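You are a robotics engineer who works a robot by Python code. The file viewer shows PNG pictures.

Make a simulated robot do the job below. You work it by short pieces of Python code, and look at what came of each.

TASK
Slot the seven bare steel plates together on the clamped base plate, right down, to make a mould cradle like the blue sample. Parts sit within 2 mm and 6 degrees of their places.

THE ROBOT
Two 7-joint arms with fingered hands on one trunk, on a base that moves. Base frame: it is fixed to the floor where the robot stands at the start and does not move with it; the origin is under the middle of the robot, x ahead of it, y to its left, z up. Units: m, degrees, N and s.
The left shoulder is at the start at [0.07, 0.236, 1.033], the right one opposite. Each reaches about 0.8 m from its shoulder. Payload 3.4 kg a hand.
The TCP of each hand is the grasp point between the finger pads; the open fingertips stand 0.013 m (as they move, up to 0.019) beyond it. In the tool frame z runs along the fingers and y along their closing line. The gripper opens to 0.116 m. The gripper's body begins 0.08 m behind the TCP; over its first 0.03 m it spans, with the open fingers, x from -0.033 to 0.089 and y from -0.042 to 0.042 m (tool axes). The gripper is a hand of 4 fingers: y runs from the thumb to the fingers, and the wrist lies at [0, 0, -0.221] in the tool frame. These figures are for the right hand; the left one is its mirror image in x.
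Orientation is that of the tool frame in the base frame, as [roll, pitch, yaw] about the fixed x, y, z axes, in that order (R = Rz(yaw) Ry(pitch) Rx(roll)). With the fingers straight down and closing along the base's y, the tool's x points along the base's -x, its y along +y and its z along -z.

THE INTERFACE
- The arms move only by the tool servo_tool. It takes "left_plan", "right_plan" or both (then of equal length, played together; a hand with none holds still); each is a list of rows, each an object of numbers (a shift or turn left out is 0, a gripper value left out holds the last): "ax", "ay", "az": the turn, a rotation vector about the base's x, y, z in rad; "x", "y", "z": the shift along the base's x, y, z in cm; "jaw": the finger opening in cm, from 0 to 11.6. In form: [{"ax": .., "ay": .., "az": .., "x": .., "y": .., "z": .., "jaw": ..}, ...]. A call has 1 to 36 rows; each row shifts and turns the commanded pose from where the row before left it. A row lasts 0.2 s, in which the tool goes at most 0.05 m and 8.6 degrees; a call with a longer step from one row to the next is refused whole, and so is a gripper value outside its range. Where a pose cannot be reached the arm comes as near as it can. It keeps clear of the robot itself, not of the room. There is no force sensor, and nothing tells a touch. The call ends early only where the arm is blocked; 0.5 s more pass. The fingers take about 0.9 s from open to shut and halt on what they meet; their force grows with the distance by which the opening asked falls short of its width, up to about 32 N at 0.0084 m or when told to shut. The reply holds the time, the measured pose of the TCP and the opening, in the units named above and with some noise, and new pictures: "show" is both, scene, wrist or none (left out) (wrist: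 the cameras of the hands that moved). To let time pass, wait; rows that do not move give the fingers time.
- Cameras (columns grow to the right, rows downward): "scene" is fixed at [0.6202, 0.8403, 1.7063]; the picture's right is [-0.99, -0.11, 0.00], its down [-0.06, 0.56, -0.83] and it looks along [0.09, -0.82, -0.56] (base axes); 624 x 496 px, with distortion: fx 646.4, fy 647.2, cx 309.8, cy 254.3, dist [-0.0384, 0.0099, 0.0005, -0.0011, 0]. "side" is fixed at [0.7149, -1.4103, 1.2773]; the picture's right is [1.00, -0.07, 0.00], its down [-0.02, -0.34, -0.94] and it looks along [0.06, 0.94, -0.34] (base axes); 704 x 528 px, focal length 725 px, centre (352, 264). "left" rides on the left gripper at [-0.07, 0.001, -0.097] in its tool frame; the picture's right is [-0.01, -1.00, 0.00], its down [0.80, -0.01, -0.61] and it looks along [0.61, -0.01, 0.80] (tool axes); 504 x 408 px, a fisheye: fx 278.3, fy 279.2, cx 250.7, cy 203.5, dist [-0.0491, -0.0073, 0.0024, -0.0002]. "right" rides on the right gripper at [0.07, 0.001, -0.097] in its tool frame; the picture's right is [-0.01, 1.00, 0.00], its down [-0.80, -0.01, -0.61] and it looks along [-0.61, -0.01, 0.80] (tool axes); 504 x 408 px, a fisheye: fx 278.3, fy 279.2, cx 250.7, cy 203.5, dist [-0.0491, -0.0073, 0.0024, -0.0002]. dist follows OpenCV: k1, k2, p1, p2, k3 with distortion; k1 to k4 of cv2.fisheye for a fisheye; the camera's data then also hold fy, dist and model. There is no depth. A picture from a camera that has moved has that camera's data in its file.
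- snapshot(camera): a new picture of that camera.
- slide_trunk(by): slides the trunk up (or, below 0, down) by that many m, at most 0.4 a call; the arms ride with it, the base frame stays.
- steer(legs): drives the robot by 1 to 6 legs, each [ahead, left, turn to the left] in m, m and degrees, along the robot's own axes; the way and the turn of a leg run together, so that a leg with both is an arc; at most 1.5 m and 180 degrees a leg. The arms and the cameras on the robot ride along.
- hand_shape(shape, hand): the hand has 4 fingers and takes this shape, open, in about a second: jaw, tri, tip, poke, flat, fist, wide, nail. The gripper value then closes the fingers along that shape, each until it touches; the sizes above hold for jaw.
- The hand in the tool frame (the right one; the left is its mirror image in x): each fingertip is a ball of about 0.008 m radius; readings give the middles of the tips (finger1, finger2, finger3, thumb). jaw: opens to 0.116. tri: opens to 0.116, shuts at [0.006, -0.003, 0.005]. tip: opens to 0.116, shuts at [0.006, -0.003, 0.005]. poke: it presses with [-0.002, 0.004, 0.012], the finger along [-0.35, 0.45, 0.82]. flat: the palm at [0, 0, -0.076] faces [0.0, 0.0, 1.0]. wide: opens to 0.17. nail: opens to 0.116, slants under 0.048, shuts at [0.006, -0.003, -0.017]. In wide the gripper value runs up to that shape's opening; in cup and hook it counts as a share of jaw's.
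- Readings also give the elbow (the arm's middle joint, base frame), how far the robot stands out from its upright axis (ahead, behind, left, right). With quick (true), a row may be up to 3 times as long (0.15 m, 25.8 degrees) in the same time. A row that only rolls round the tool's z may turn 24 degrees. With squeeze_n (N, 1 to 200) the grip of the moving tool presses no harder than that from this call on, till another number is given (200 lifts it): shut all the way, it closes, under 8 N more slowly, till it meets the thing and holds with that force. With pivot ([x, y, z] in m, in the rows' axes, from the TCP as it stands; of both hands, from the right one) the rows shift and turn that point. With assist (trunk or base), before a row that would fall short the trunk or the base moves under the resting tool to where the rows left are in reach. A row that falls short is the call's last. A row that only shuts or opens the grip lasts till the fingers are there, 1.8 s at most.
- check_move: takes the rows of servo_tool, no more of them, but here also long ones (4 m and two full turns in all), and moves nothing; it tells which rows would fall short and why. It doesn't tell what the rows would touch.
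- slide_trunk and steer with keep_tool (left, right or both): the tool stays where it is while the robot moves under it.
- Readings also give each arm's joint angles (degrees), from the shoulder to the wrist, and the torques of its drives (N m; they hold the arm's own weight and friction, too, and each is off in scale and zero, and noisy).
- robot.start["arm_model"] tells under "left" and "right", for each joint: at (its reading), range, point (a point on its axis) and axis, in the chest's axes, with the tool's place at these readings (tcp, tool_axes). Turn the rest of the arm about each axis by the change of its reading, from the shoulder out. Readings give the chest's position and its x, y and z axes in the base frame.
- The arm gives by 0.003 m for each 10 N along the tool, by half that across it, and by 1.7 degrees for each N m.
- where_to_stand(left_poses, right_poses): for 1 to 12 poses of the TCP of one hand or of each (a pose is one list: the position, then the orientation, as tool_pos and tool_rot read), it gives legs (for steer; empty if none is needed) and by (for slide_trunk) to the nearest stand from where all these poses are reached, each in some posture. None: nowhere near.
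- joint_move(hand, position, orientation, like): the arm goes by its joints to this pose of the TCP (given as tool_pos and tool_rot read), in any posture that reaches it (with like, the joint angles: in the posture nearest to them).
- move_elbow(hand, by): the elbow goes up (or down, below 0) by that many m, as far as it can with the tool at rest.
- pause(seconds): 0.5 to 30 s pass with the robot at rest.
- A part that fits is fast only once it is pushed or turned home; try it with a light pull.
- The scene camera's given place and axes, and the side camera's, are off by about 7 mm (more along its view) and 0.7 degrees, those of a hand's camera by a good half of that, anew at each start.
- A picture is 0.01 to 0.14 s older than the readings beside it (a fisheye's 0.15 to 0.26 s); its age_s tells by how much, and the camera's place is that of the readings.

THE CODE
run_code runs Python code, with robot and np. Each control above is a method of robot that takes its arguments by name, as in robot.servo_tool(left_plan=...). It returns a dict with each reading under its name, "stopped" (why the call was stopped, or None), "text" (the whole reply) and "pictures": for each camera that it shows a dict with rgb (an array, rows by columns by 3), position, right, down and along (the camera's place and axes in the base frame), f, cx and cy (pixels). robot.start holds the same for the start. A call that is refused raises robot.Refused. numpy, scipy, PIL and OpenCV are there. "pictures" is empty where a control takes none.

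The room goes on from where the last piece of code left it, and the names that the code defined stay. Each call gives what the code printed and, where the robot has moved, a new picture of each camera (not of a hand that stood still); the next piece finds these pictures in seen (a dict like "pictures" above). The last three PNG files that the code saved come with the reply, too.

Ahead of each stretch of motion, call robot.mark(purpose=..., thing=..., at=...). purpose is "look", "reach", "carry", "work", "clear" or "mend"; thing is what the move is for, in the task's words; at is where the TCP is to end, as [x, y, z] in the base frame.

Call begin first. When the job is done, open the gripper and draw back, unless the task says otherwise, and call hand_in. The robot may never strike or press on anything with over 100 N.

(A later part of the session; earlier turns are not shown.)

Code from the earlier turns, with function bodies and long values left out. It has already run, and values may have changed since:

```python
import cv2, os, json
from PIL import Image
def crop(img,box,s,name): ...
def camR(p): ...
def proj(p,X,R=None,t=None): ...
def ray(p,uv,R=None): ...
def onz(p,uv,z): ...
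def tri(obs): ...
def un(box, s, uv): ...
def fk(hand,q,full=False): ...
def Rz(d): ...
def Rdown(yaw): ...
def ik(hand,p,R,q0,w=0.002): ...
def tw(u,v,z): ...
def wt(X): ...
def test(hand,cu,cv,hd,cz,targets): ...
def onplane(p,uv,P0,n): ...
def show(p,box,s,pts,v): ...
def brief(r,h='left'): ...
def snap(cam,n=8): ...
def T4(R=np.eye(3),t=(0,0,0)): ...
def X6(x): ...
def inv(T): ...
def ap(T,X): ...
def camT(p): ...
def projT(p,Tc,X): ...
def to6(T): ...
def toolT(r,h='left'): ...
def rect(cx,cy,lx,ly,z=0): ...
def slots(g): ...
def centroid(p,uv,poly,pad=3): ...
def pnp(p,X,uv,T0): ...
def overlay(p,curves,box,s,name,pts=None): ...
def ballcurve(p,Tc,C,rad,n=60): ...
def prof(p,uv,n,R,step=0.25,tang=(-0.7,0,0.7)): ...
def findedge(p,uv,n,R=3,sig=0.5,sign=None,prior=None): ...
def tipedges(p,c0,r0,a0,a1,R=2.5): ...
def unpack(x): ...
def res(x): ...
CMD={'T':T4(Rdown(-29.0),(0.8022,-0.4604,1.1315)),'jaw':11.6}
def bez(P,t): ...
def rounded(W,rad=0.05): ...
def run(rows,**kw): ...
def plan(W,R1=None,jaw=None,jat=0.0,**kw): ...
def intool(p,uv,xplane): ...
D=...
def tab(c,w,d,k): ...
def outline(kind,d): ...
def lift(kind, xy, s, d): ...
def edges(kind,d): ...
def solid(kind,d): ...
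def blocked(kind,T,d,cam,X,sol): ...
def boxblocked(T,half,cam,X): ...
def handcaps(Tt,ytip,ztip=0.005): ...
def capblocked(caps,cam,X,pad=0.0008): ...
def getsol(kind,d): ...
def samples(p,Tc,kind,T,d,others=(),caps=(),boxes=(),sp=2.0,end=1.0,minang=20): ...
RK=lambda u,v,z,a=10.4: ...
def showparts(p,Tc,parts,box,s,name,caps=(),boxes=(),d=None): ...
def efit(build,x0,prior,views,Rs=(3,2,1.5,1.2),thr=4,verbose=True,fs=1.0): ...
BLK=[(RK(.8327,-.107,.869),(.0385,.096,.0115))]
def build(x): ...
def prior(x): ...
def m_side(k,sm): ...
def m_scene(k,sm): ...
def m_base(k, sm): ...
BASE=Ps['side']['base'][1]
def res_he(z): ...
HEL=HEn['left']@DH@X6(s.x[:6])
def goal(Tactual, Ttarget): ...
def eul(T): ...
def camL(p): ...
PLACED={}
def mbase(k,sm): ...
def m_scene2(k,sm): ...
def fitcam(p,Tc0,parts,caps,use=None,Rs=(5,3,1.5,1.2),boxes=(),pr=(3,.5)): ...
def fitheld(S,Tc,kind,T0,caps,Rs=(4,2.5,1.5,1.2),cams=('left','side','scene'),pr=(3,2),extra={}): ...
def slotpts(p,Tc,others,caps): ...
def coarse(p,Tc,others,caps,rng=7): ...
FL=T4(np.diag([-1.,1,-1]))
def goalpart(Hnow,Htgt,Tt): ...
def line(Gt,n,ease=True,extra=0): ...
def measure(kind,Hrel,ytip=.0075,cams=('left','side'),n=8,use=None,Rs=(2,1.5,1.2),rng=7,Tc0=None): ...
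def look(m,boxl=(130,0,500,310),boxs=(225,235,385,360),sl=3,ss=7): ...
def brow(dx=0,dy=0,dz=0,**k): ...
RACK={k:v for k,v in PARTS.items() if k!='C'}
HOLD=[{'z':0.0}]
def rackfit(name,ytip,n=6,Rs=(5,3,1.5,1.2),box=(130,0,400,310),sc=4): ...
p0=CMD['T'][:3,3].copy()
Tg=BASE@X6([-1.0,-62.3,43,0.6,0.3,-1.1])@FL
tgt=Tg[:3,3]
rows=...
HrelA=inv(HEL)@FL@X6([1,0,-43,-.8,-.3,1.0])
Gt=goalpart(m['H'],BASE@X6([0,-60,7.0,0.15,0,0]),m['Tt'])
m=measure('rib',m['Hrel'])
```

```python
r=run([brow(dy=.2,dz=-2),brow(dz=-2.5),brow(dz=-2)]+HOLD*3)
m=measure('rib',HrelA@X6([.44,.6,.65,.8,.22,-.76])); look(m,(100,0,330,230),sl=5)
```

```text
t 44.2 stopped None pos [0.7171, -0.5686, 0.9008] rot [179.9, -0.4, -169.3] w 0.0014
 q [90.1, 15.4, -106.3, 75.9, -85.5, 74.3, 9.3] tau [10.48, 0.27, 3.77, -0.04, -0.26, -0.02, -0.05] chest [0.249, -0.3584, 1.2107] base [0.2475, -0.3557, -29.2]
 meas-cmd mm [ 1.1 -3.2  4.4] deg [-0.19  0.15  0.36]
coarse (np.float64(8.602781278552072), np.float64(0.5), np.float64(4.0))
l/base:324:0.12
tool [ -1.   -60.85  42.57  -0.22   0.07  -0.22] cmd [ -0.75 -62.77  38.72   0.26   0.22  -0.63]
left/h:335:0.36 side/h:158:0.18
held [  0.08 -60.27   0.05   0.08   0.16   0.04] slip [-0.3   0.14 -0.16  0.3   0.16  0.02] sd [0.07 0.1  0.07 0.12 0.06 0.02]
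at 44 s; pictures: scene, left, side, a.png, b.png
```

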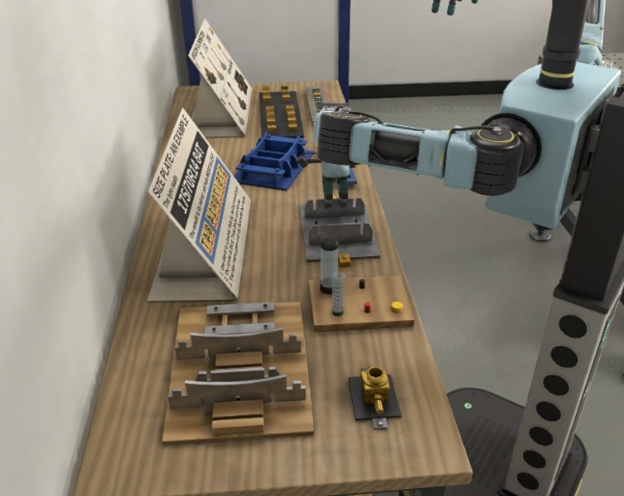

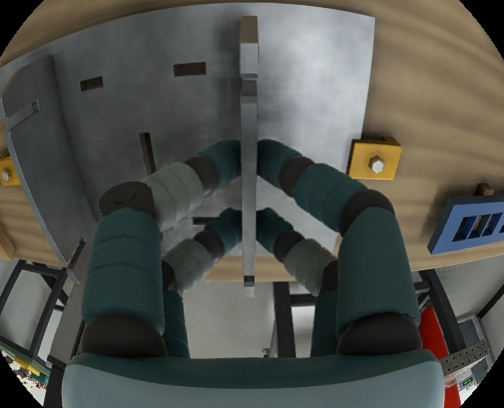

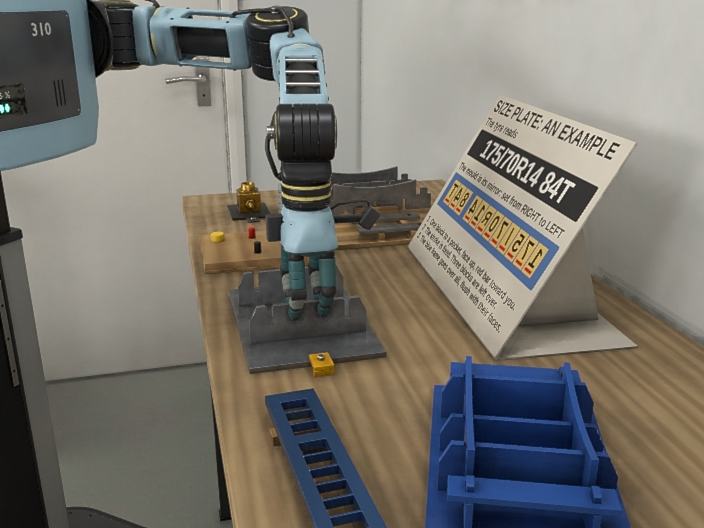

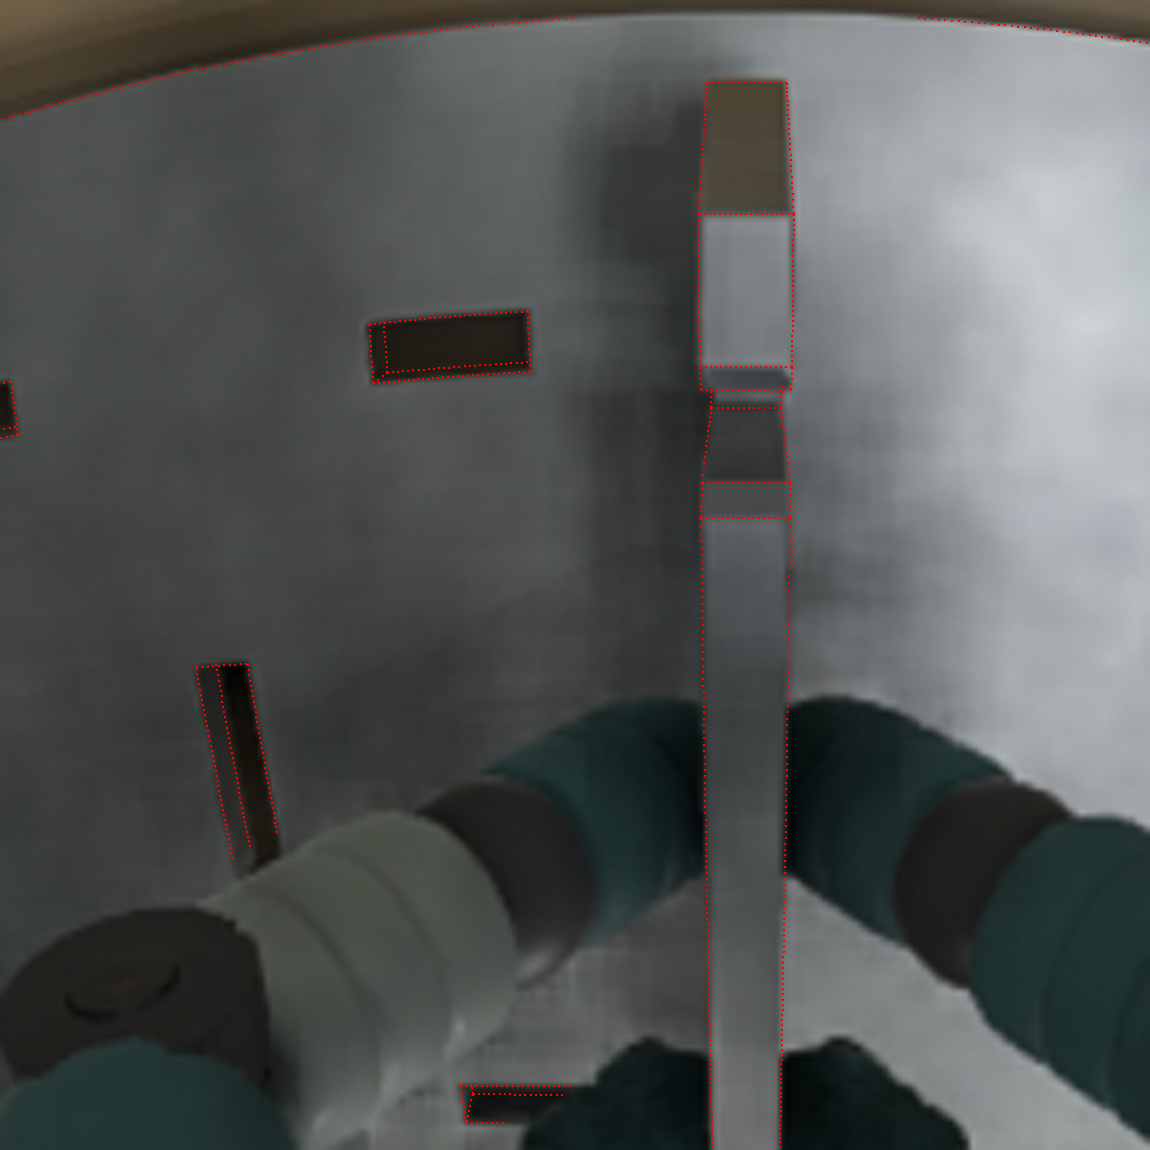

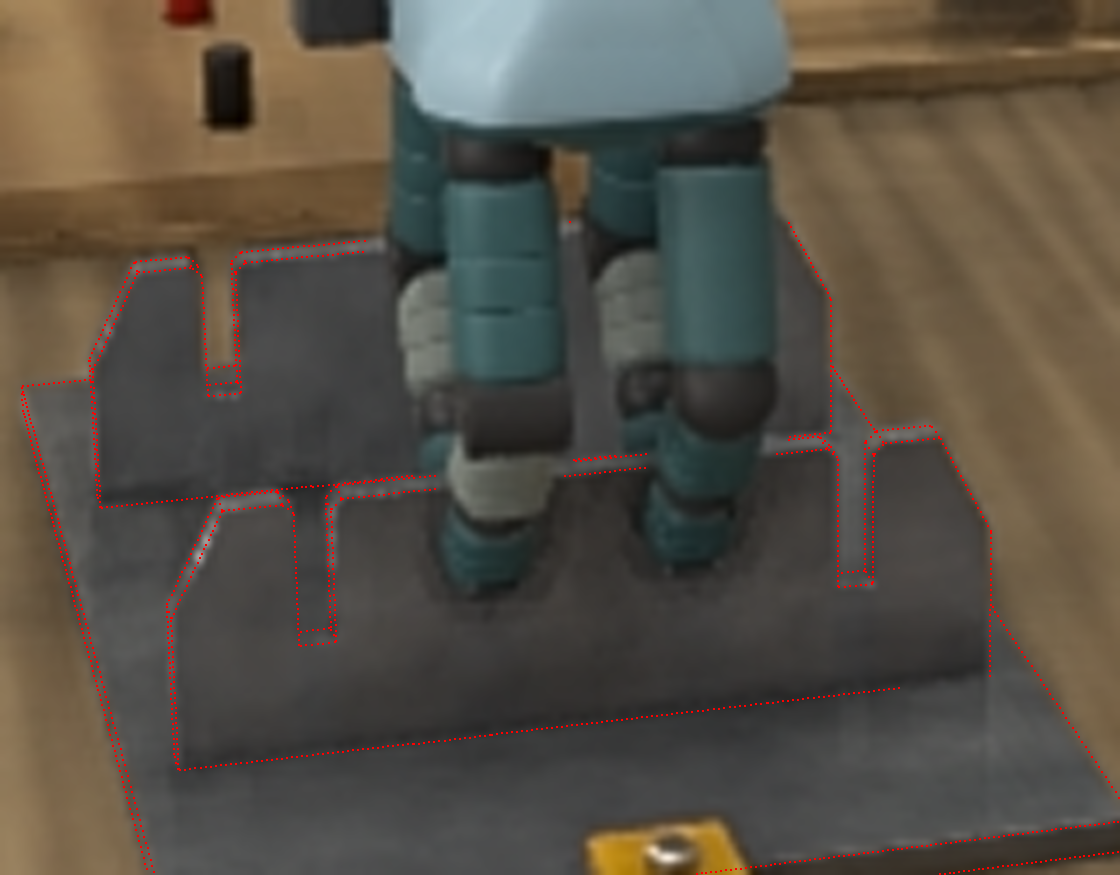

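```python
PLACED['A']=('rib',BASE@X6([0.08,-60.2,0,0,0,0]))
robot.mark(purpose='clear',thing='second tall steel cross plate',at=[float(a) for a in tgt+[0,0,.05]])
r=run([brow(dz=2.5),{'jaw':1.7}])
pB=ap(RACK['B'][1],[0,0,.037]); off=np.array([.0012,.0008,0]); p0=CMD['T'][:3,3].copy()
robot.mark(purpose='reach',thing='low middle steel cross plate',at=[float(a) for a in pB])
rows=plan([p0+[0,0,.11],(0.775,-0.25,1.045),pB+off+[0,0,.13],pB+off+[0,0,.021]],Rdown(10.75),jaw=1.2,jat=.5,v0=.007,v1=.004,acc=.011,rad=[.07,.1,.06],rot=(.2,.8))
r=run(rows+HOLD*3)
k1=rackfit('B',.014)
```

```text
t 45.6 stopped None pos [0.717, -0.5698, 0.8988] rot [179.8, -0.5, -169.3] w 0.0191
 q [90.1, 15.3, -106.3, 75.9, -85.4, 74.3, 9.4] tau [13.07, -0.84, 6.07, 0.09, -0.12, 0.06, -0.03] chest [0.2491, -0.3588, 1.2103] base [0.2475, -0.3557, -29.2]
 meas-cmd mm [ 1.  -4.4 -0.1] deg [-0.11  0.26  0.36]
t 51.2 stopped None pos [0.8415, 0.0434, 0.925] rot [180.0, -0.1, -168.9] w 0.0131
 q [105.4, 100.3, -113.2, 80.4, -91.4, 81.5, -69.3] tau [3.65, -4.33, 6.26, 1.1, -0.05, -0.05, 0.03] chest [0.2498, -0.3563, 1.2089] base [0.2475, -0.3557, -29.2]
 meas-cmd mm [ 1.6 -2.4 -0.8] deg [-0.02  0.1   0.35]
coarse (np.float64(4.911635900169751), np.float64(0.0), np.float64(3.0))
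l/K2:256:0.19 l/B:283:0.38 l/K1:281:0.25 l/T2:264:0.16 l/T1:190:0.13
cam [ 1.04 -0.65  1.17 -0.08 -0.12 -0.12]
l/B:279:0.18
part [-0.01 -0.17 -0.1   0.2   0.02  0.16] tool in part frame [ 0.91  0.44 56.35 -0.48  0.07  0.23] cmd-actual [0.3 0.7 1.7]
at 51 s; pictures: scene, left, side, a.png
```

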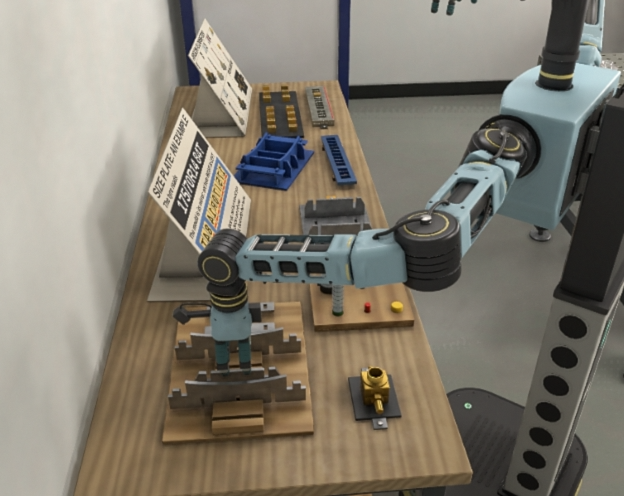

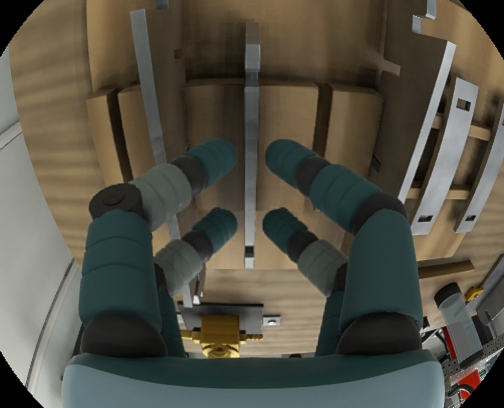

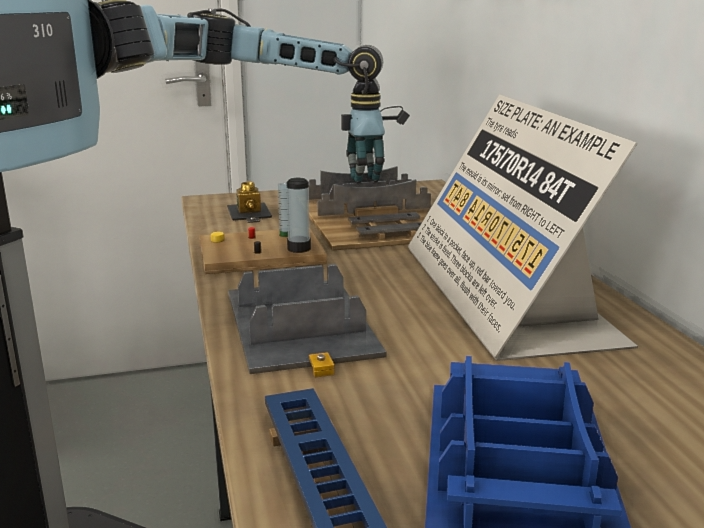

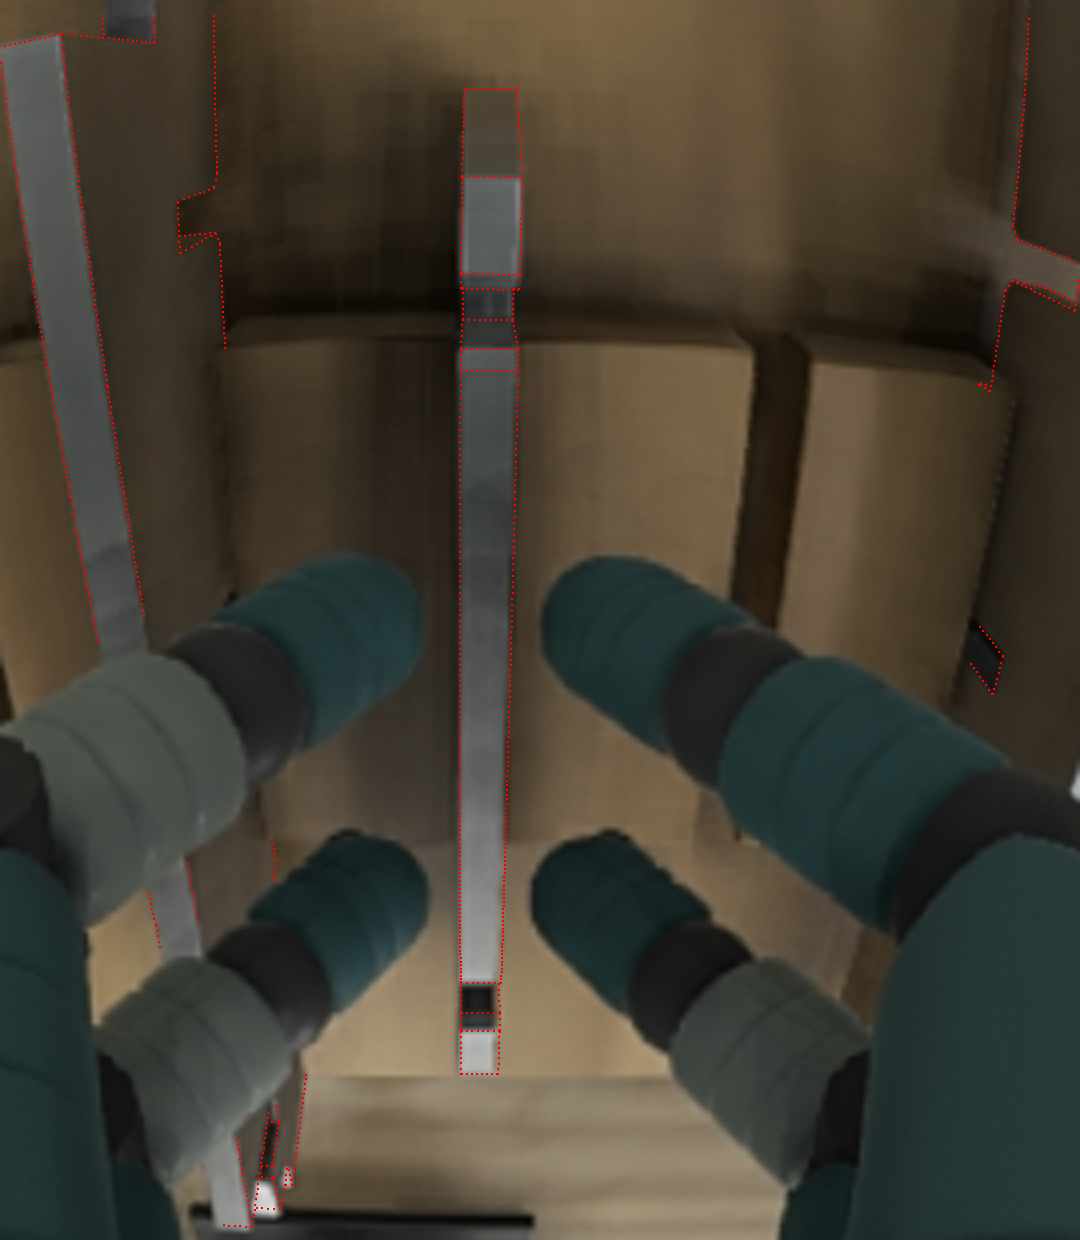

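```python
Gt=CMD['T'].copy(); Gt[:3,3]+=k1['H'][:3,:3]@np.array([-.3,-.7,-19.2])/1000
r=run(line(Gt,4,extra=3))
k2=rackfit('B',.014)
```

```text
t 52.6 stopped None pos [0.8408, 0.0408, 0.9049] rot [180.0, -0.1, -168.9] w 0.0131
 q [103.7, 99.6, -115.3, 79.8, -90.2, 77.9, -69.3] tau [4.04, -3.23, 5.96, 0.29, -0.1, -0.09, -0.01] chest [0.2498, -0.3563, 1.2089] base [0.2475, -0.3557, -29.2]
 meas-cmd mm [ 1.1 -4.4 -1.7] deg [-0.02  0.1   0.35]
coarse (np.float64(5.288201625103378), np.float64(-1.5), np.float64(0.0))
l/K2:266:0.19 l/B:310:0.39 l/K1:276:0.26 l/T2:268:0.19 l/T1:142:0.13
cam [ 0.69 -0.22  0.51 -0.06 -0.15 -0.19]
l/B:318:0.27
part [-0.05  0.11 -0.1   0.5   0.03  0.04] tool in part frame [-0.32 -1.55 38.73 -0.75  0.05  0.36] cmd-actual [1.  2.1 0.2]
at 53 s; pictures: scene, left, side, a.png
```

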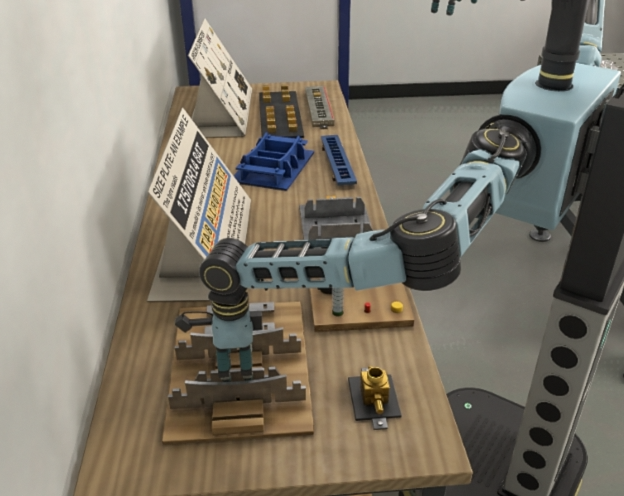

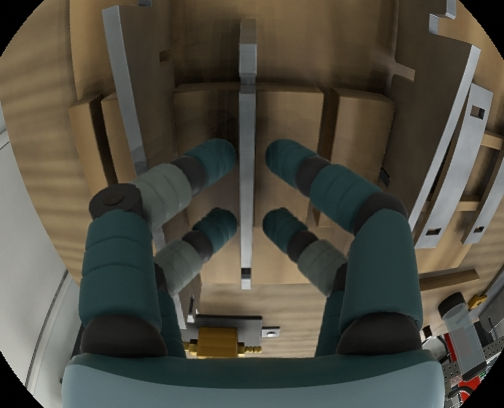

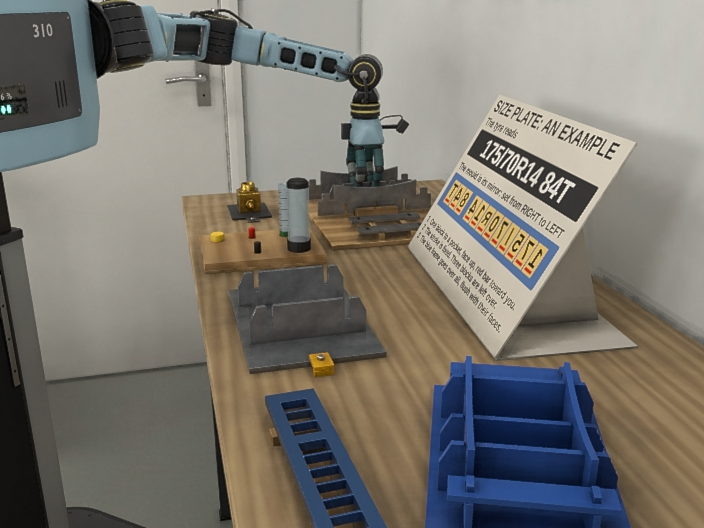

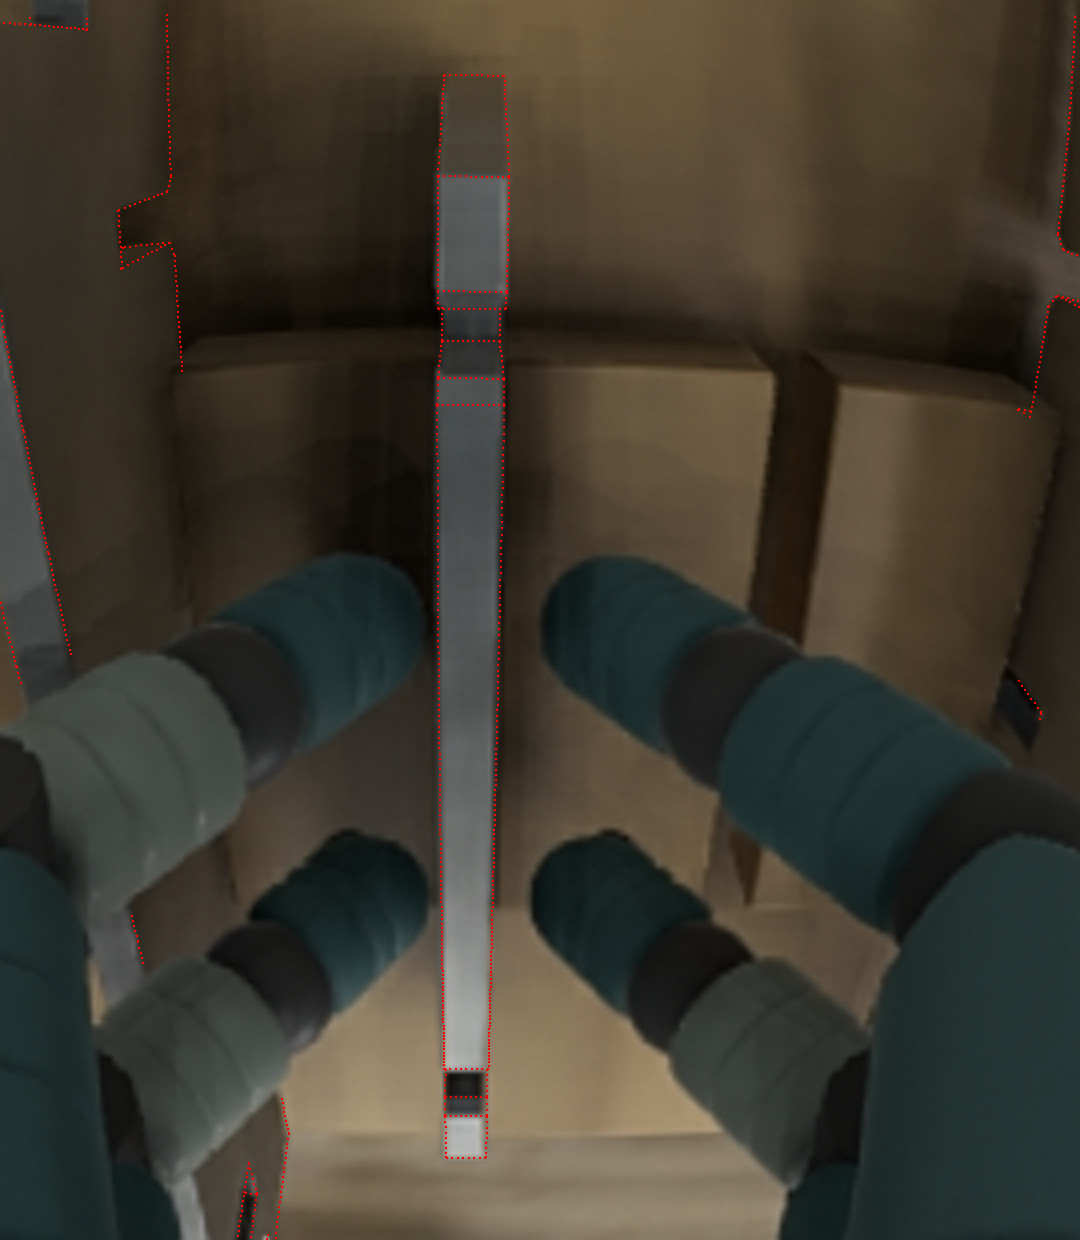

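```python
r=run([{'z':-0.22,'y':0.04,'jaw':0.85},{'z':0.0},{'jaw':0.0}]); print(r['left_fingertips'])
p=snap('left',6); crop(p['rgb'],(130,0,340,310),4,'a.png')
```

```text
t 53.8 stopped None pos [0.8402, 0.0425, 0.9049] rot [180.0, -0.1, -168.9] w 0.0103
 q [103.5, 99.4, -115.6, 79.6, -90.0, 77.5, -69.4] tau [4.18, -4.37, 6.5, 0.45, -0.04, -0.13, -0.08] chest [0.2498, -0.3562, 1.2089] base [0.2475, -0.3557, -29.2]
 meas-cmd mm [ 0.5 -3.1  0.5] deg [-0.02  0.1   0.35]
[[-0.0193, 0.0068, 0.0019], [0.0194, 0.0078, 0.0017], [0.0191, -0.0083, 0.0018], [-0.0185, -0.0076, 0.0025]]
at 54 s; pictures: scene, side, a.png
```

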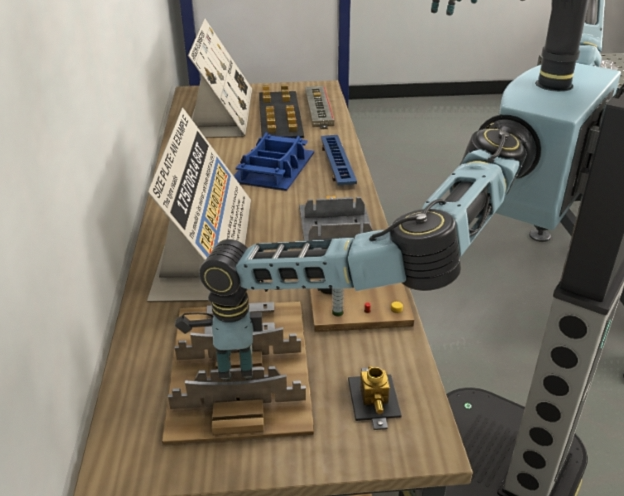

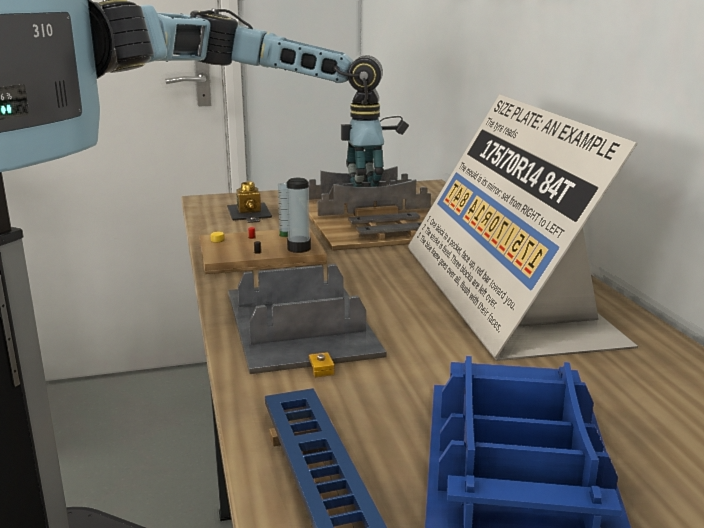

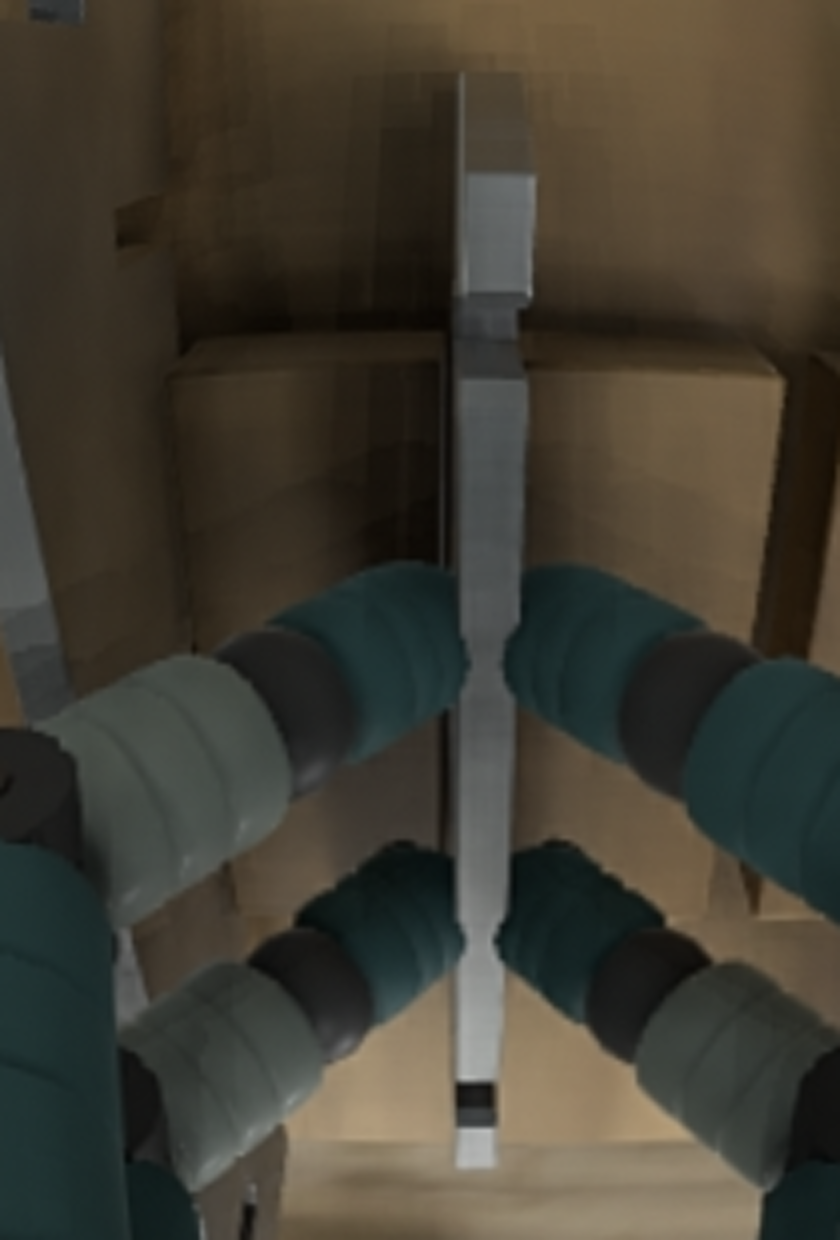

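```python
print(r['text'])
Tc=k2['Tc'].copy(); Tc[:3,3]+=[0,.0003,-.002]; oth={k:v for k,v in RACK.items() if k!='B'}
caps=handcaps(Tc@inv(HEL),.0076,.002)
Tc,x_,sdv,M=fitcam(p,Tc,RACK,caps,list(oth),Rs=(4,2.5,1.5,1.2),boxes=BLK,pr=(2,.12)); Tt=Tc@inv(HEL); caps=handcaps(Tt,.0076,.002)
T=RACK['B'][1]@X6([0,-.6,0,1.5,0,0])
x_,sdv,M=efit(lambda x:(D,{'l':Tc},{'l':{**oth,'B':('ribm',T@X6(x))}}),np.zeros(6),lambda x:x/[1,2,2,2,.5,1],{'l':dict(p=p,caps=caps,boxes=BLK,use=['B'],sig=.25)},(4,2,1.2))
H=T@X6(x_); print('part moved',to6(inv(RACK['B'][1])@H),'tool in part',to6(inv(H)@Tt@FL),sdv)
showparts(p,Tc,{**oth,'B':('ribm',H)},(100,0,400,310),4,'a.png',caps,BLK)
```

```text
time_s: 53.8
left_tool_pos: [0.8402, 0.0425, 0.9049]
left_tool_rot: [180.0, -0.1, -168.9]
left_gripper_width: 0.0103
left_shape: jaw
left_fingertips: [[-0.0193, 0.0068, 0.0019], [0.0194, 0.0078, 0.0017], [0.0191, -0.0083, 0.0018], [-0.0185, -0.0076, 0.0025]]
left_joint angles: [103.5, 99.4, -115.6, 79.6, -90.0, 77.5, -69.4]
left_joint torques: [4.18, -4.37, 6.5, 0.45, -0.04, -0.13, -0.08]
left_elbow: [0.5416, 0.0613, 1.1924]
right_tool_pos: [0.4598, -0.7085, 1.3502]
right_tool_rot: [-180.0, 0.0, 151.0]
right_gripper_width: 0.116
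right_shape: jaw
right_fingertips: [[0.0187, 0.0653, 0.0049], [-0.019, 0.0662, 0.0048], [-0.0192, -0.0659, 0.0048], [0.0189, -0.0663, 0.0045]]
right_joint angles: [-9.3, 147.2, 47.7, 86.0, -30.6, 110.1, 128.3]
right_joint torques: [4.0, 1.57, 2.37, -2.86, -0.1, 0.04, -0.06]
right_elbow: [0.1838, -0.739, 1.4453]
left joints allow a turn about the tool's z of: [100.0, -240.0]
trunk travel left (down, up): [-0.717, 0.223]
robot x, y, heading: [0.2475, -0.3557, -29.2]
stands out: [0.406, 0.263, 0.707, 0.442]
chest position: [0.2498, -0.3562, 1.2089]
chest axes: [[0.8749, -0.4843, -0.0014], [0.4843, 0.8749, -0.0013], [0.0018, 0.0005, 1.0]]
l/K2:247:0.18 l/K1:283:0.24 l/T2:266:0.21 l/T1:134:0.13
l/B:213:0.23
part moved [-0.2321 -0.5039 -0.1712  1.7326  0.3697 -0.2396] tool in part [-0.654   0.225  36.6335 -1.9311 -0.2148  0.6509] [0.0895 0.1229 0.1095 0.1788 0.0911 0.0238]
at 54 s; pictures: a.png
```

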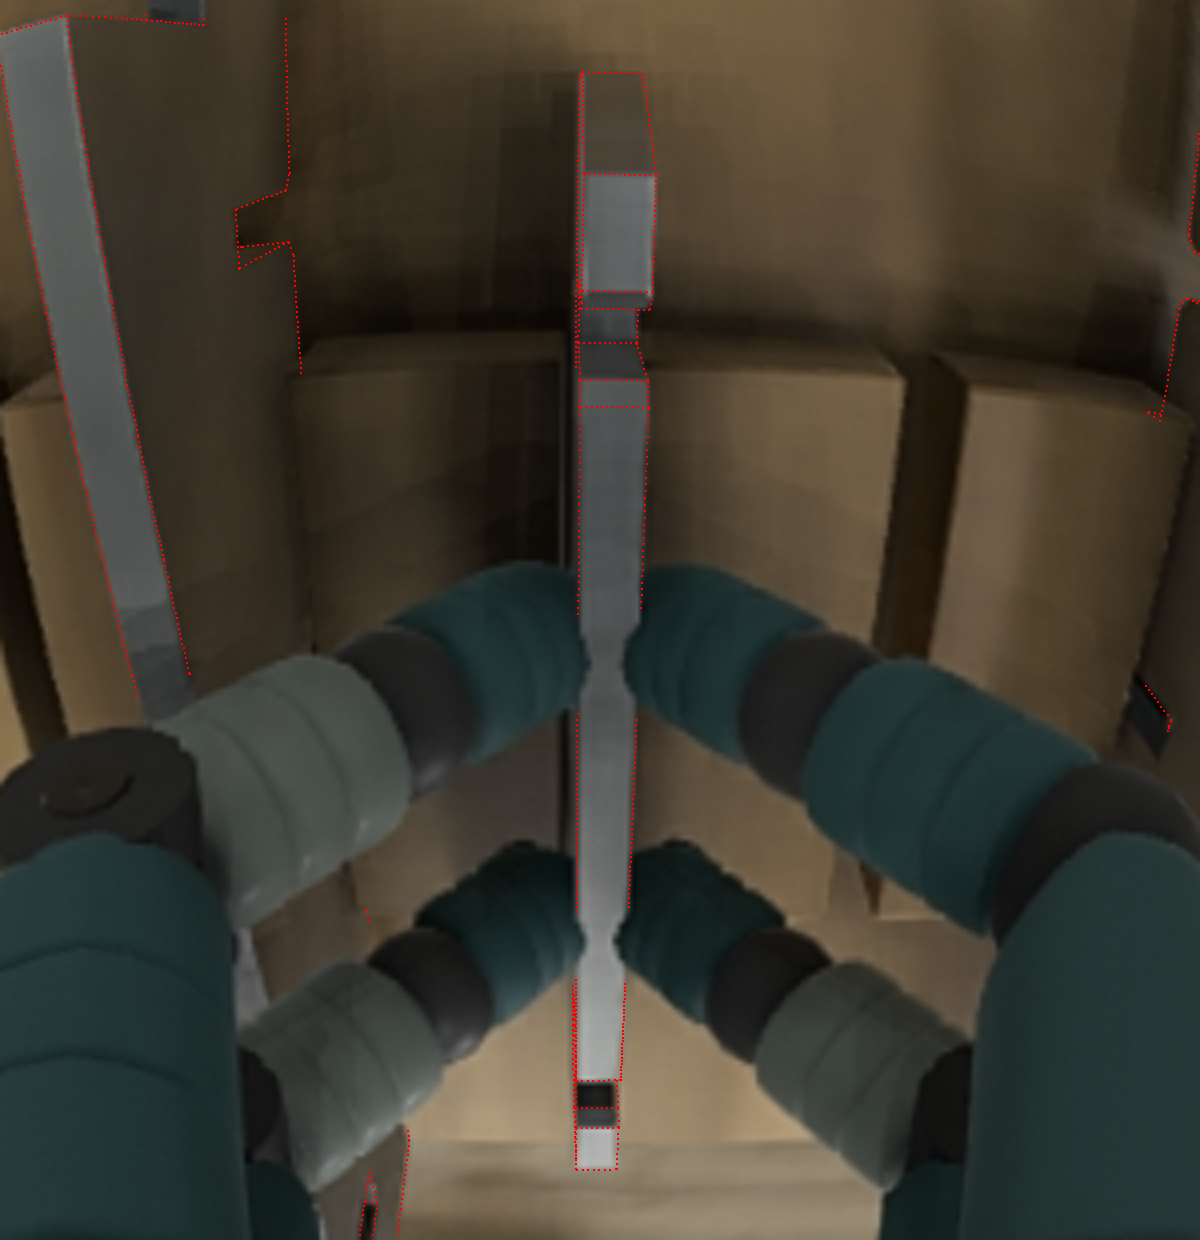

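```python
HrelB=inv(Tc)@H; pB0=p
Tg=BASE@X6([-1.3,-2.0,36.6,-1.2,0.1,-0.2])@FL; tgt=Tg[:3,3]
robot.mark(purpose='carry',thing='low middle steel cross plate',at=[float(a) for a in tgt])
r=run([{'z':.3},{'z':.5},{'z':.5}]+HOLD*2); print(r['left_fingertips'])
p=snap('left',6)
Image.fromarray(np.hstack([cv2.resize(q['rgb'][0:310,190:320],None,fx=4,fy=4,interpolation=cv2.INTER_CUBIC) for q in (pB0,p)])).save('a.png')
```

```text
t 55.2 stopped None pos [0.8409, 0.0416, 0.9189] rot [180.0, -0.1, -168.9] w 0.0102
 q [103.9, 100.3, -113.1, 80.7, -91.0, 80.2, -69.1] tau [4.65, -3.09, 7.32, 0.6, -0.17, 0.02, 0.02] chest [0.2498, -0.3559, 1.2097] base [0.2475, -0.3557, -29.2]
 meas-cmd mm [ 1.2 -4.   1.5] deg [-0.02  0.1   0.35]
[[-0.0193, 0.0068, 0.0019], [0.0194, 0.0078, 0.0017], [0.0191, -0.0083, 0.0018], [-0.0185, -0.0076, 0.0025]]
at 55 s; pictures: scene, left, side, a.png
```

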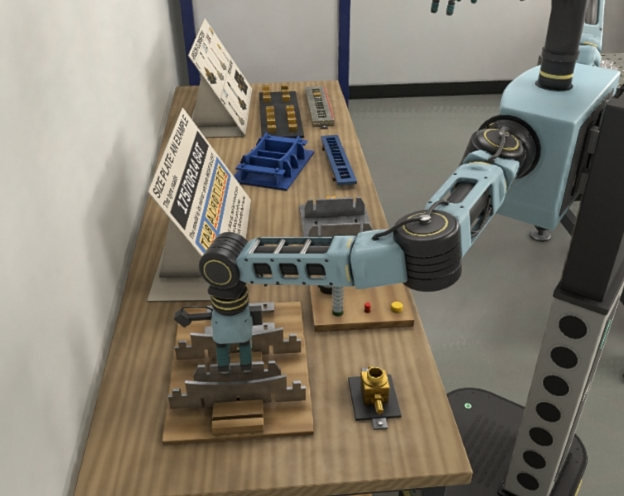

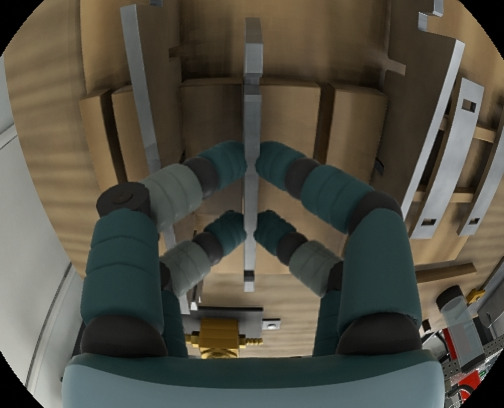

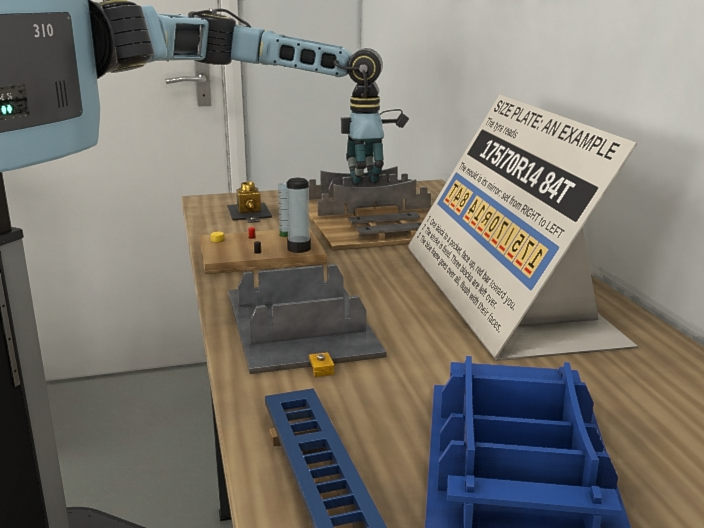

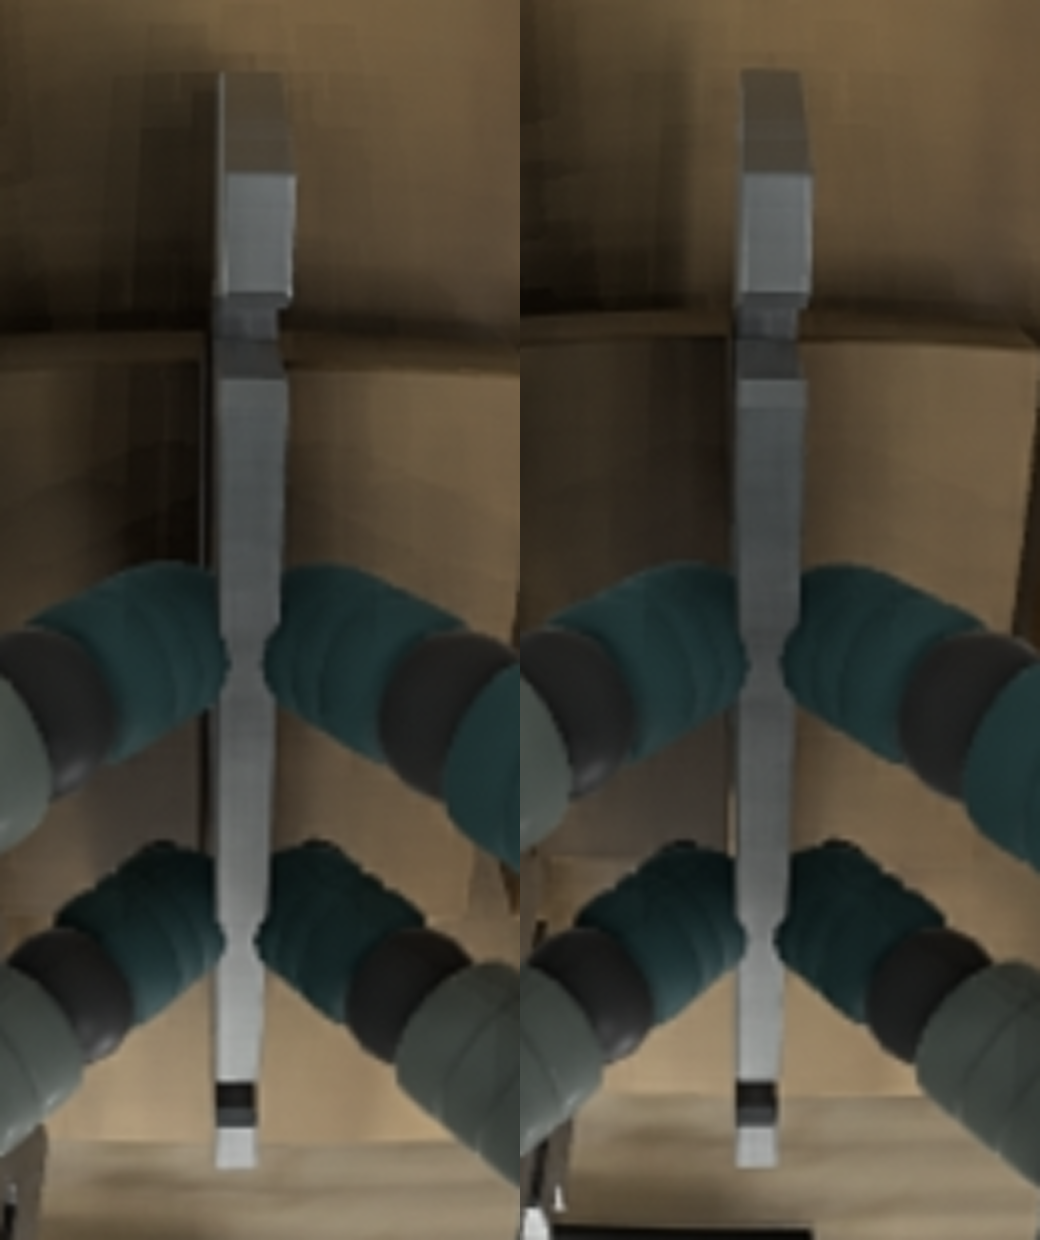

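```python
del RACK['B']
p0=CMD['T'][:3,3].copy(); Tg=BASE@X6([-1.0,-1.6,36.6,-0.8,0.1,0.0])@FL; tgt=Tg[:3,3]
rows=plan([p0+[0,0,.115],(0.795,-0.14,1.068),(0.725,-0.36,1.068),tgt+[0,0,.135],tgt+[0,0,.014]],Tg[:3,:3],v0=.007,v1=.005,acc=.009,rad=[.06,.08,.07,.05],rot=(.2,.8))
print(len(rows),robot.check_move(left_plan=rows)['text'])
r=run(rows+HOLD*3)
m=measure('ribm',HrelB@X6([0,-.3,0,-.6,0,0]),Rs=(3,2,1.5,1.2),use=['base','A','C']); look(m,(70,0,440,310))
```

```text
21 every row is in reach
left fingertips at the last pose, as now bent (base frame): [[0.722, -0.499, 0.907], [0.684, -0.505, 0.907], [0.687, -0.521, 0.907], [0.724, -0.513, 0.907]]
t 60.7 stopped None pos [0.703, -0.5085, 0.9086] rot [-179.5, -0.3, -169.0] w 0.0103
 q [93.3, 28.9, -107.8, 95.2, -88.5, 73.0, 15.7] tau [13.06, 0.33, 7.24, 0.57, -0.17, -0.01, -0.02] chest [0.25, -0.3602, 1.2101] base [0.2475, -0.3557, -29.2]
 meas-cmd mm [-1.1 -3.1  0.3] deg [0.26 0.25 0.03]
coarse (np.float64(18.553555253423077), np.float64(2.0), np.float64(4.0))
l/base:383:0.14 l/C:178:0.35 l/A:224:0.28
tool [-2.46  0.55 51.01 -0.98 -0.05  0.22] cmd [-1.  -1.6 50.6 -0.8  0.1  0. ]
left/h:247:0.19 side/h:104:0.22
held [-0.97  0.67 14.61  0.51 -0.43 -0.32] slip [ 0.94  0.05  0.25  0.17 -0.59  0.11] sd [0.05 0.08 0.07 0.12 0.05 0.02]
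at 61 s; pictures: scene, left, side, a.png, b.png
```

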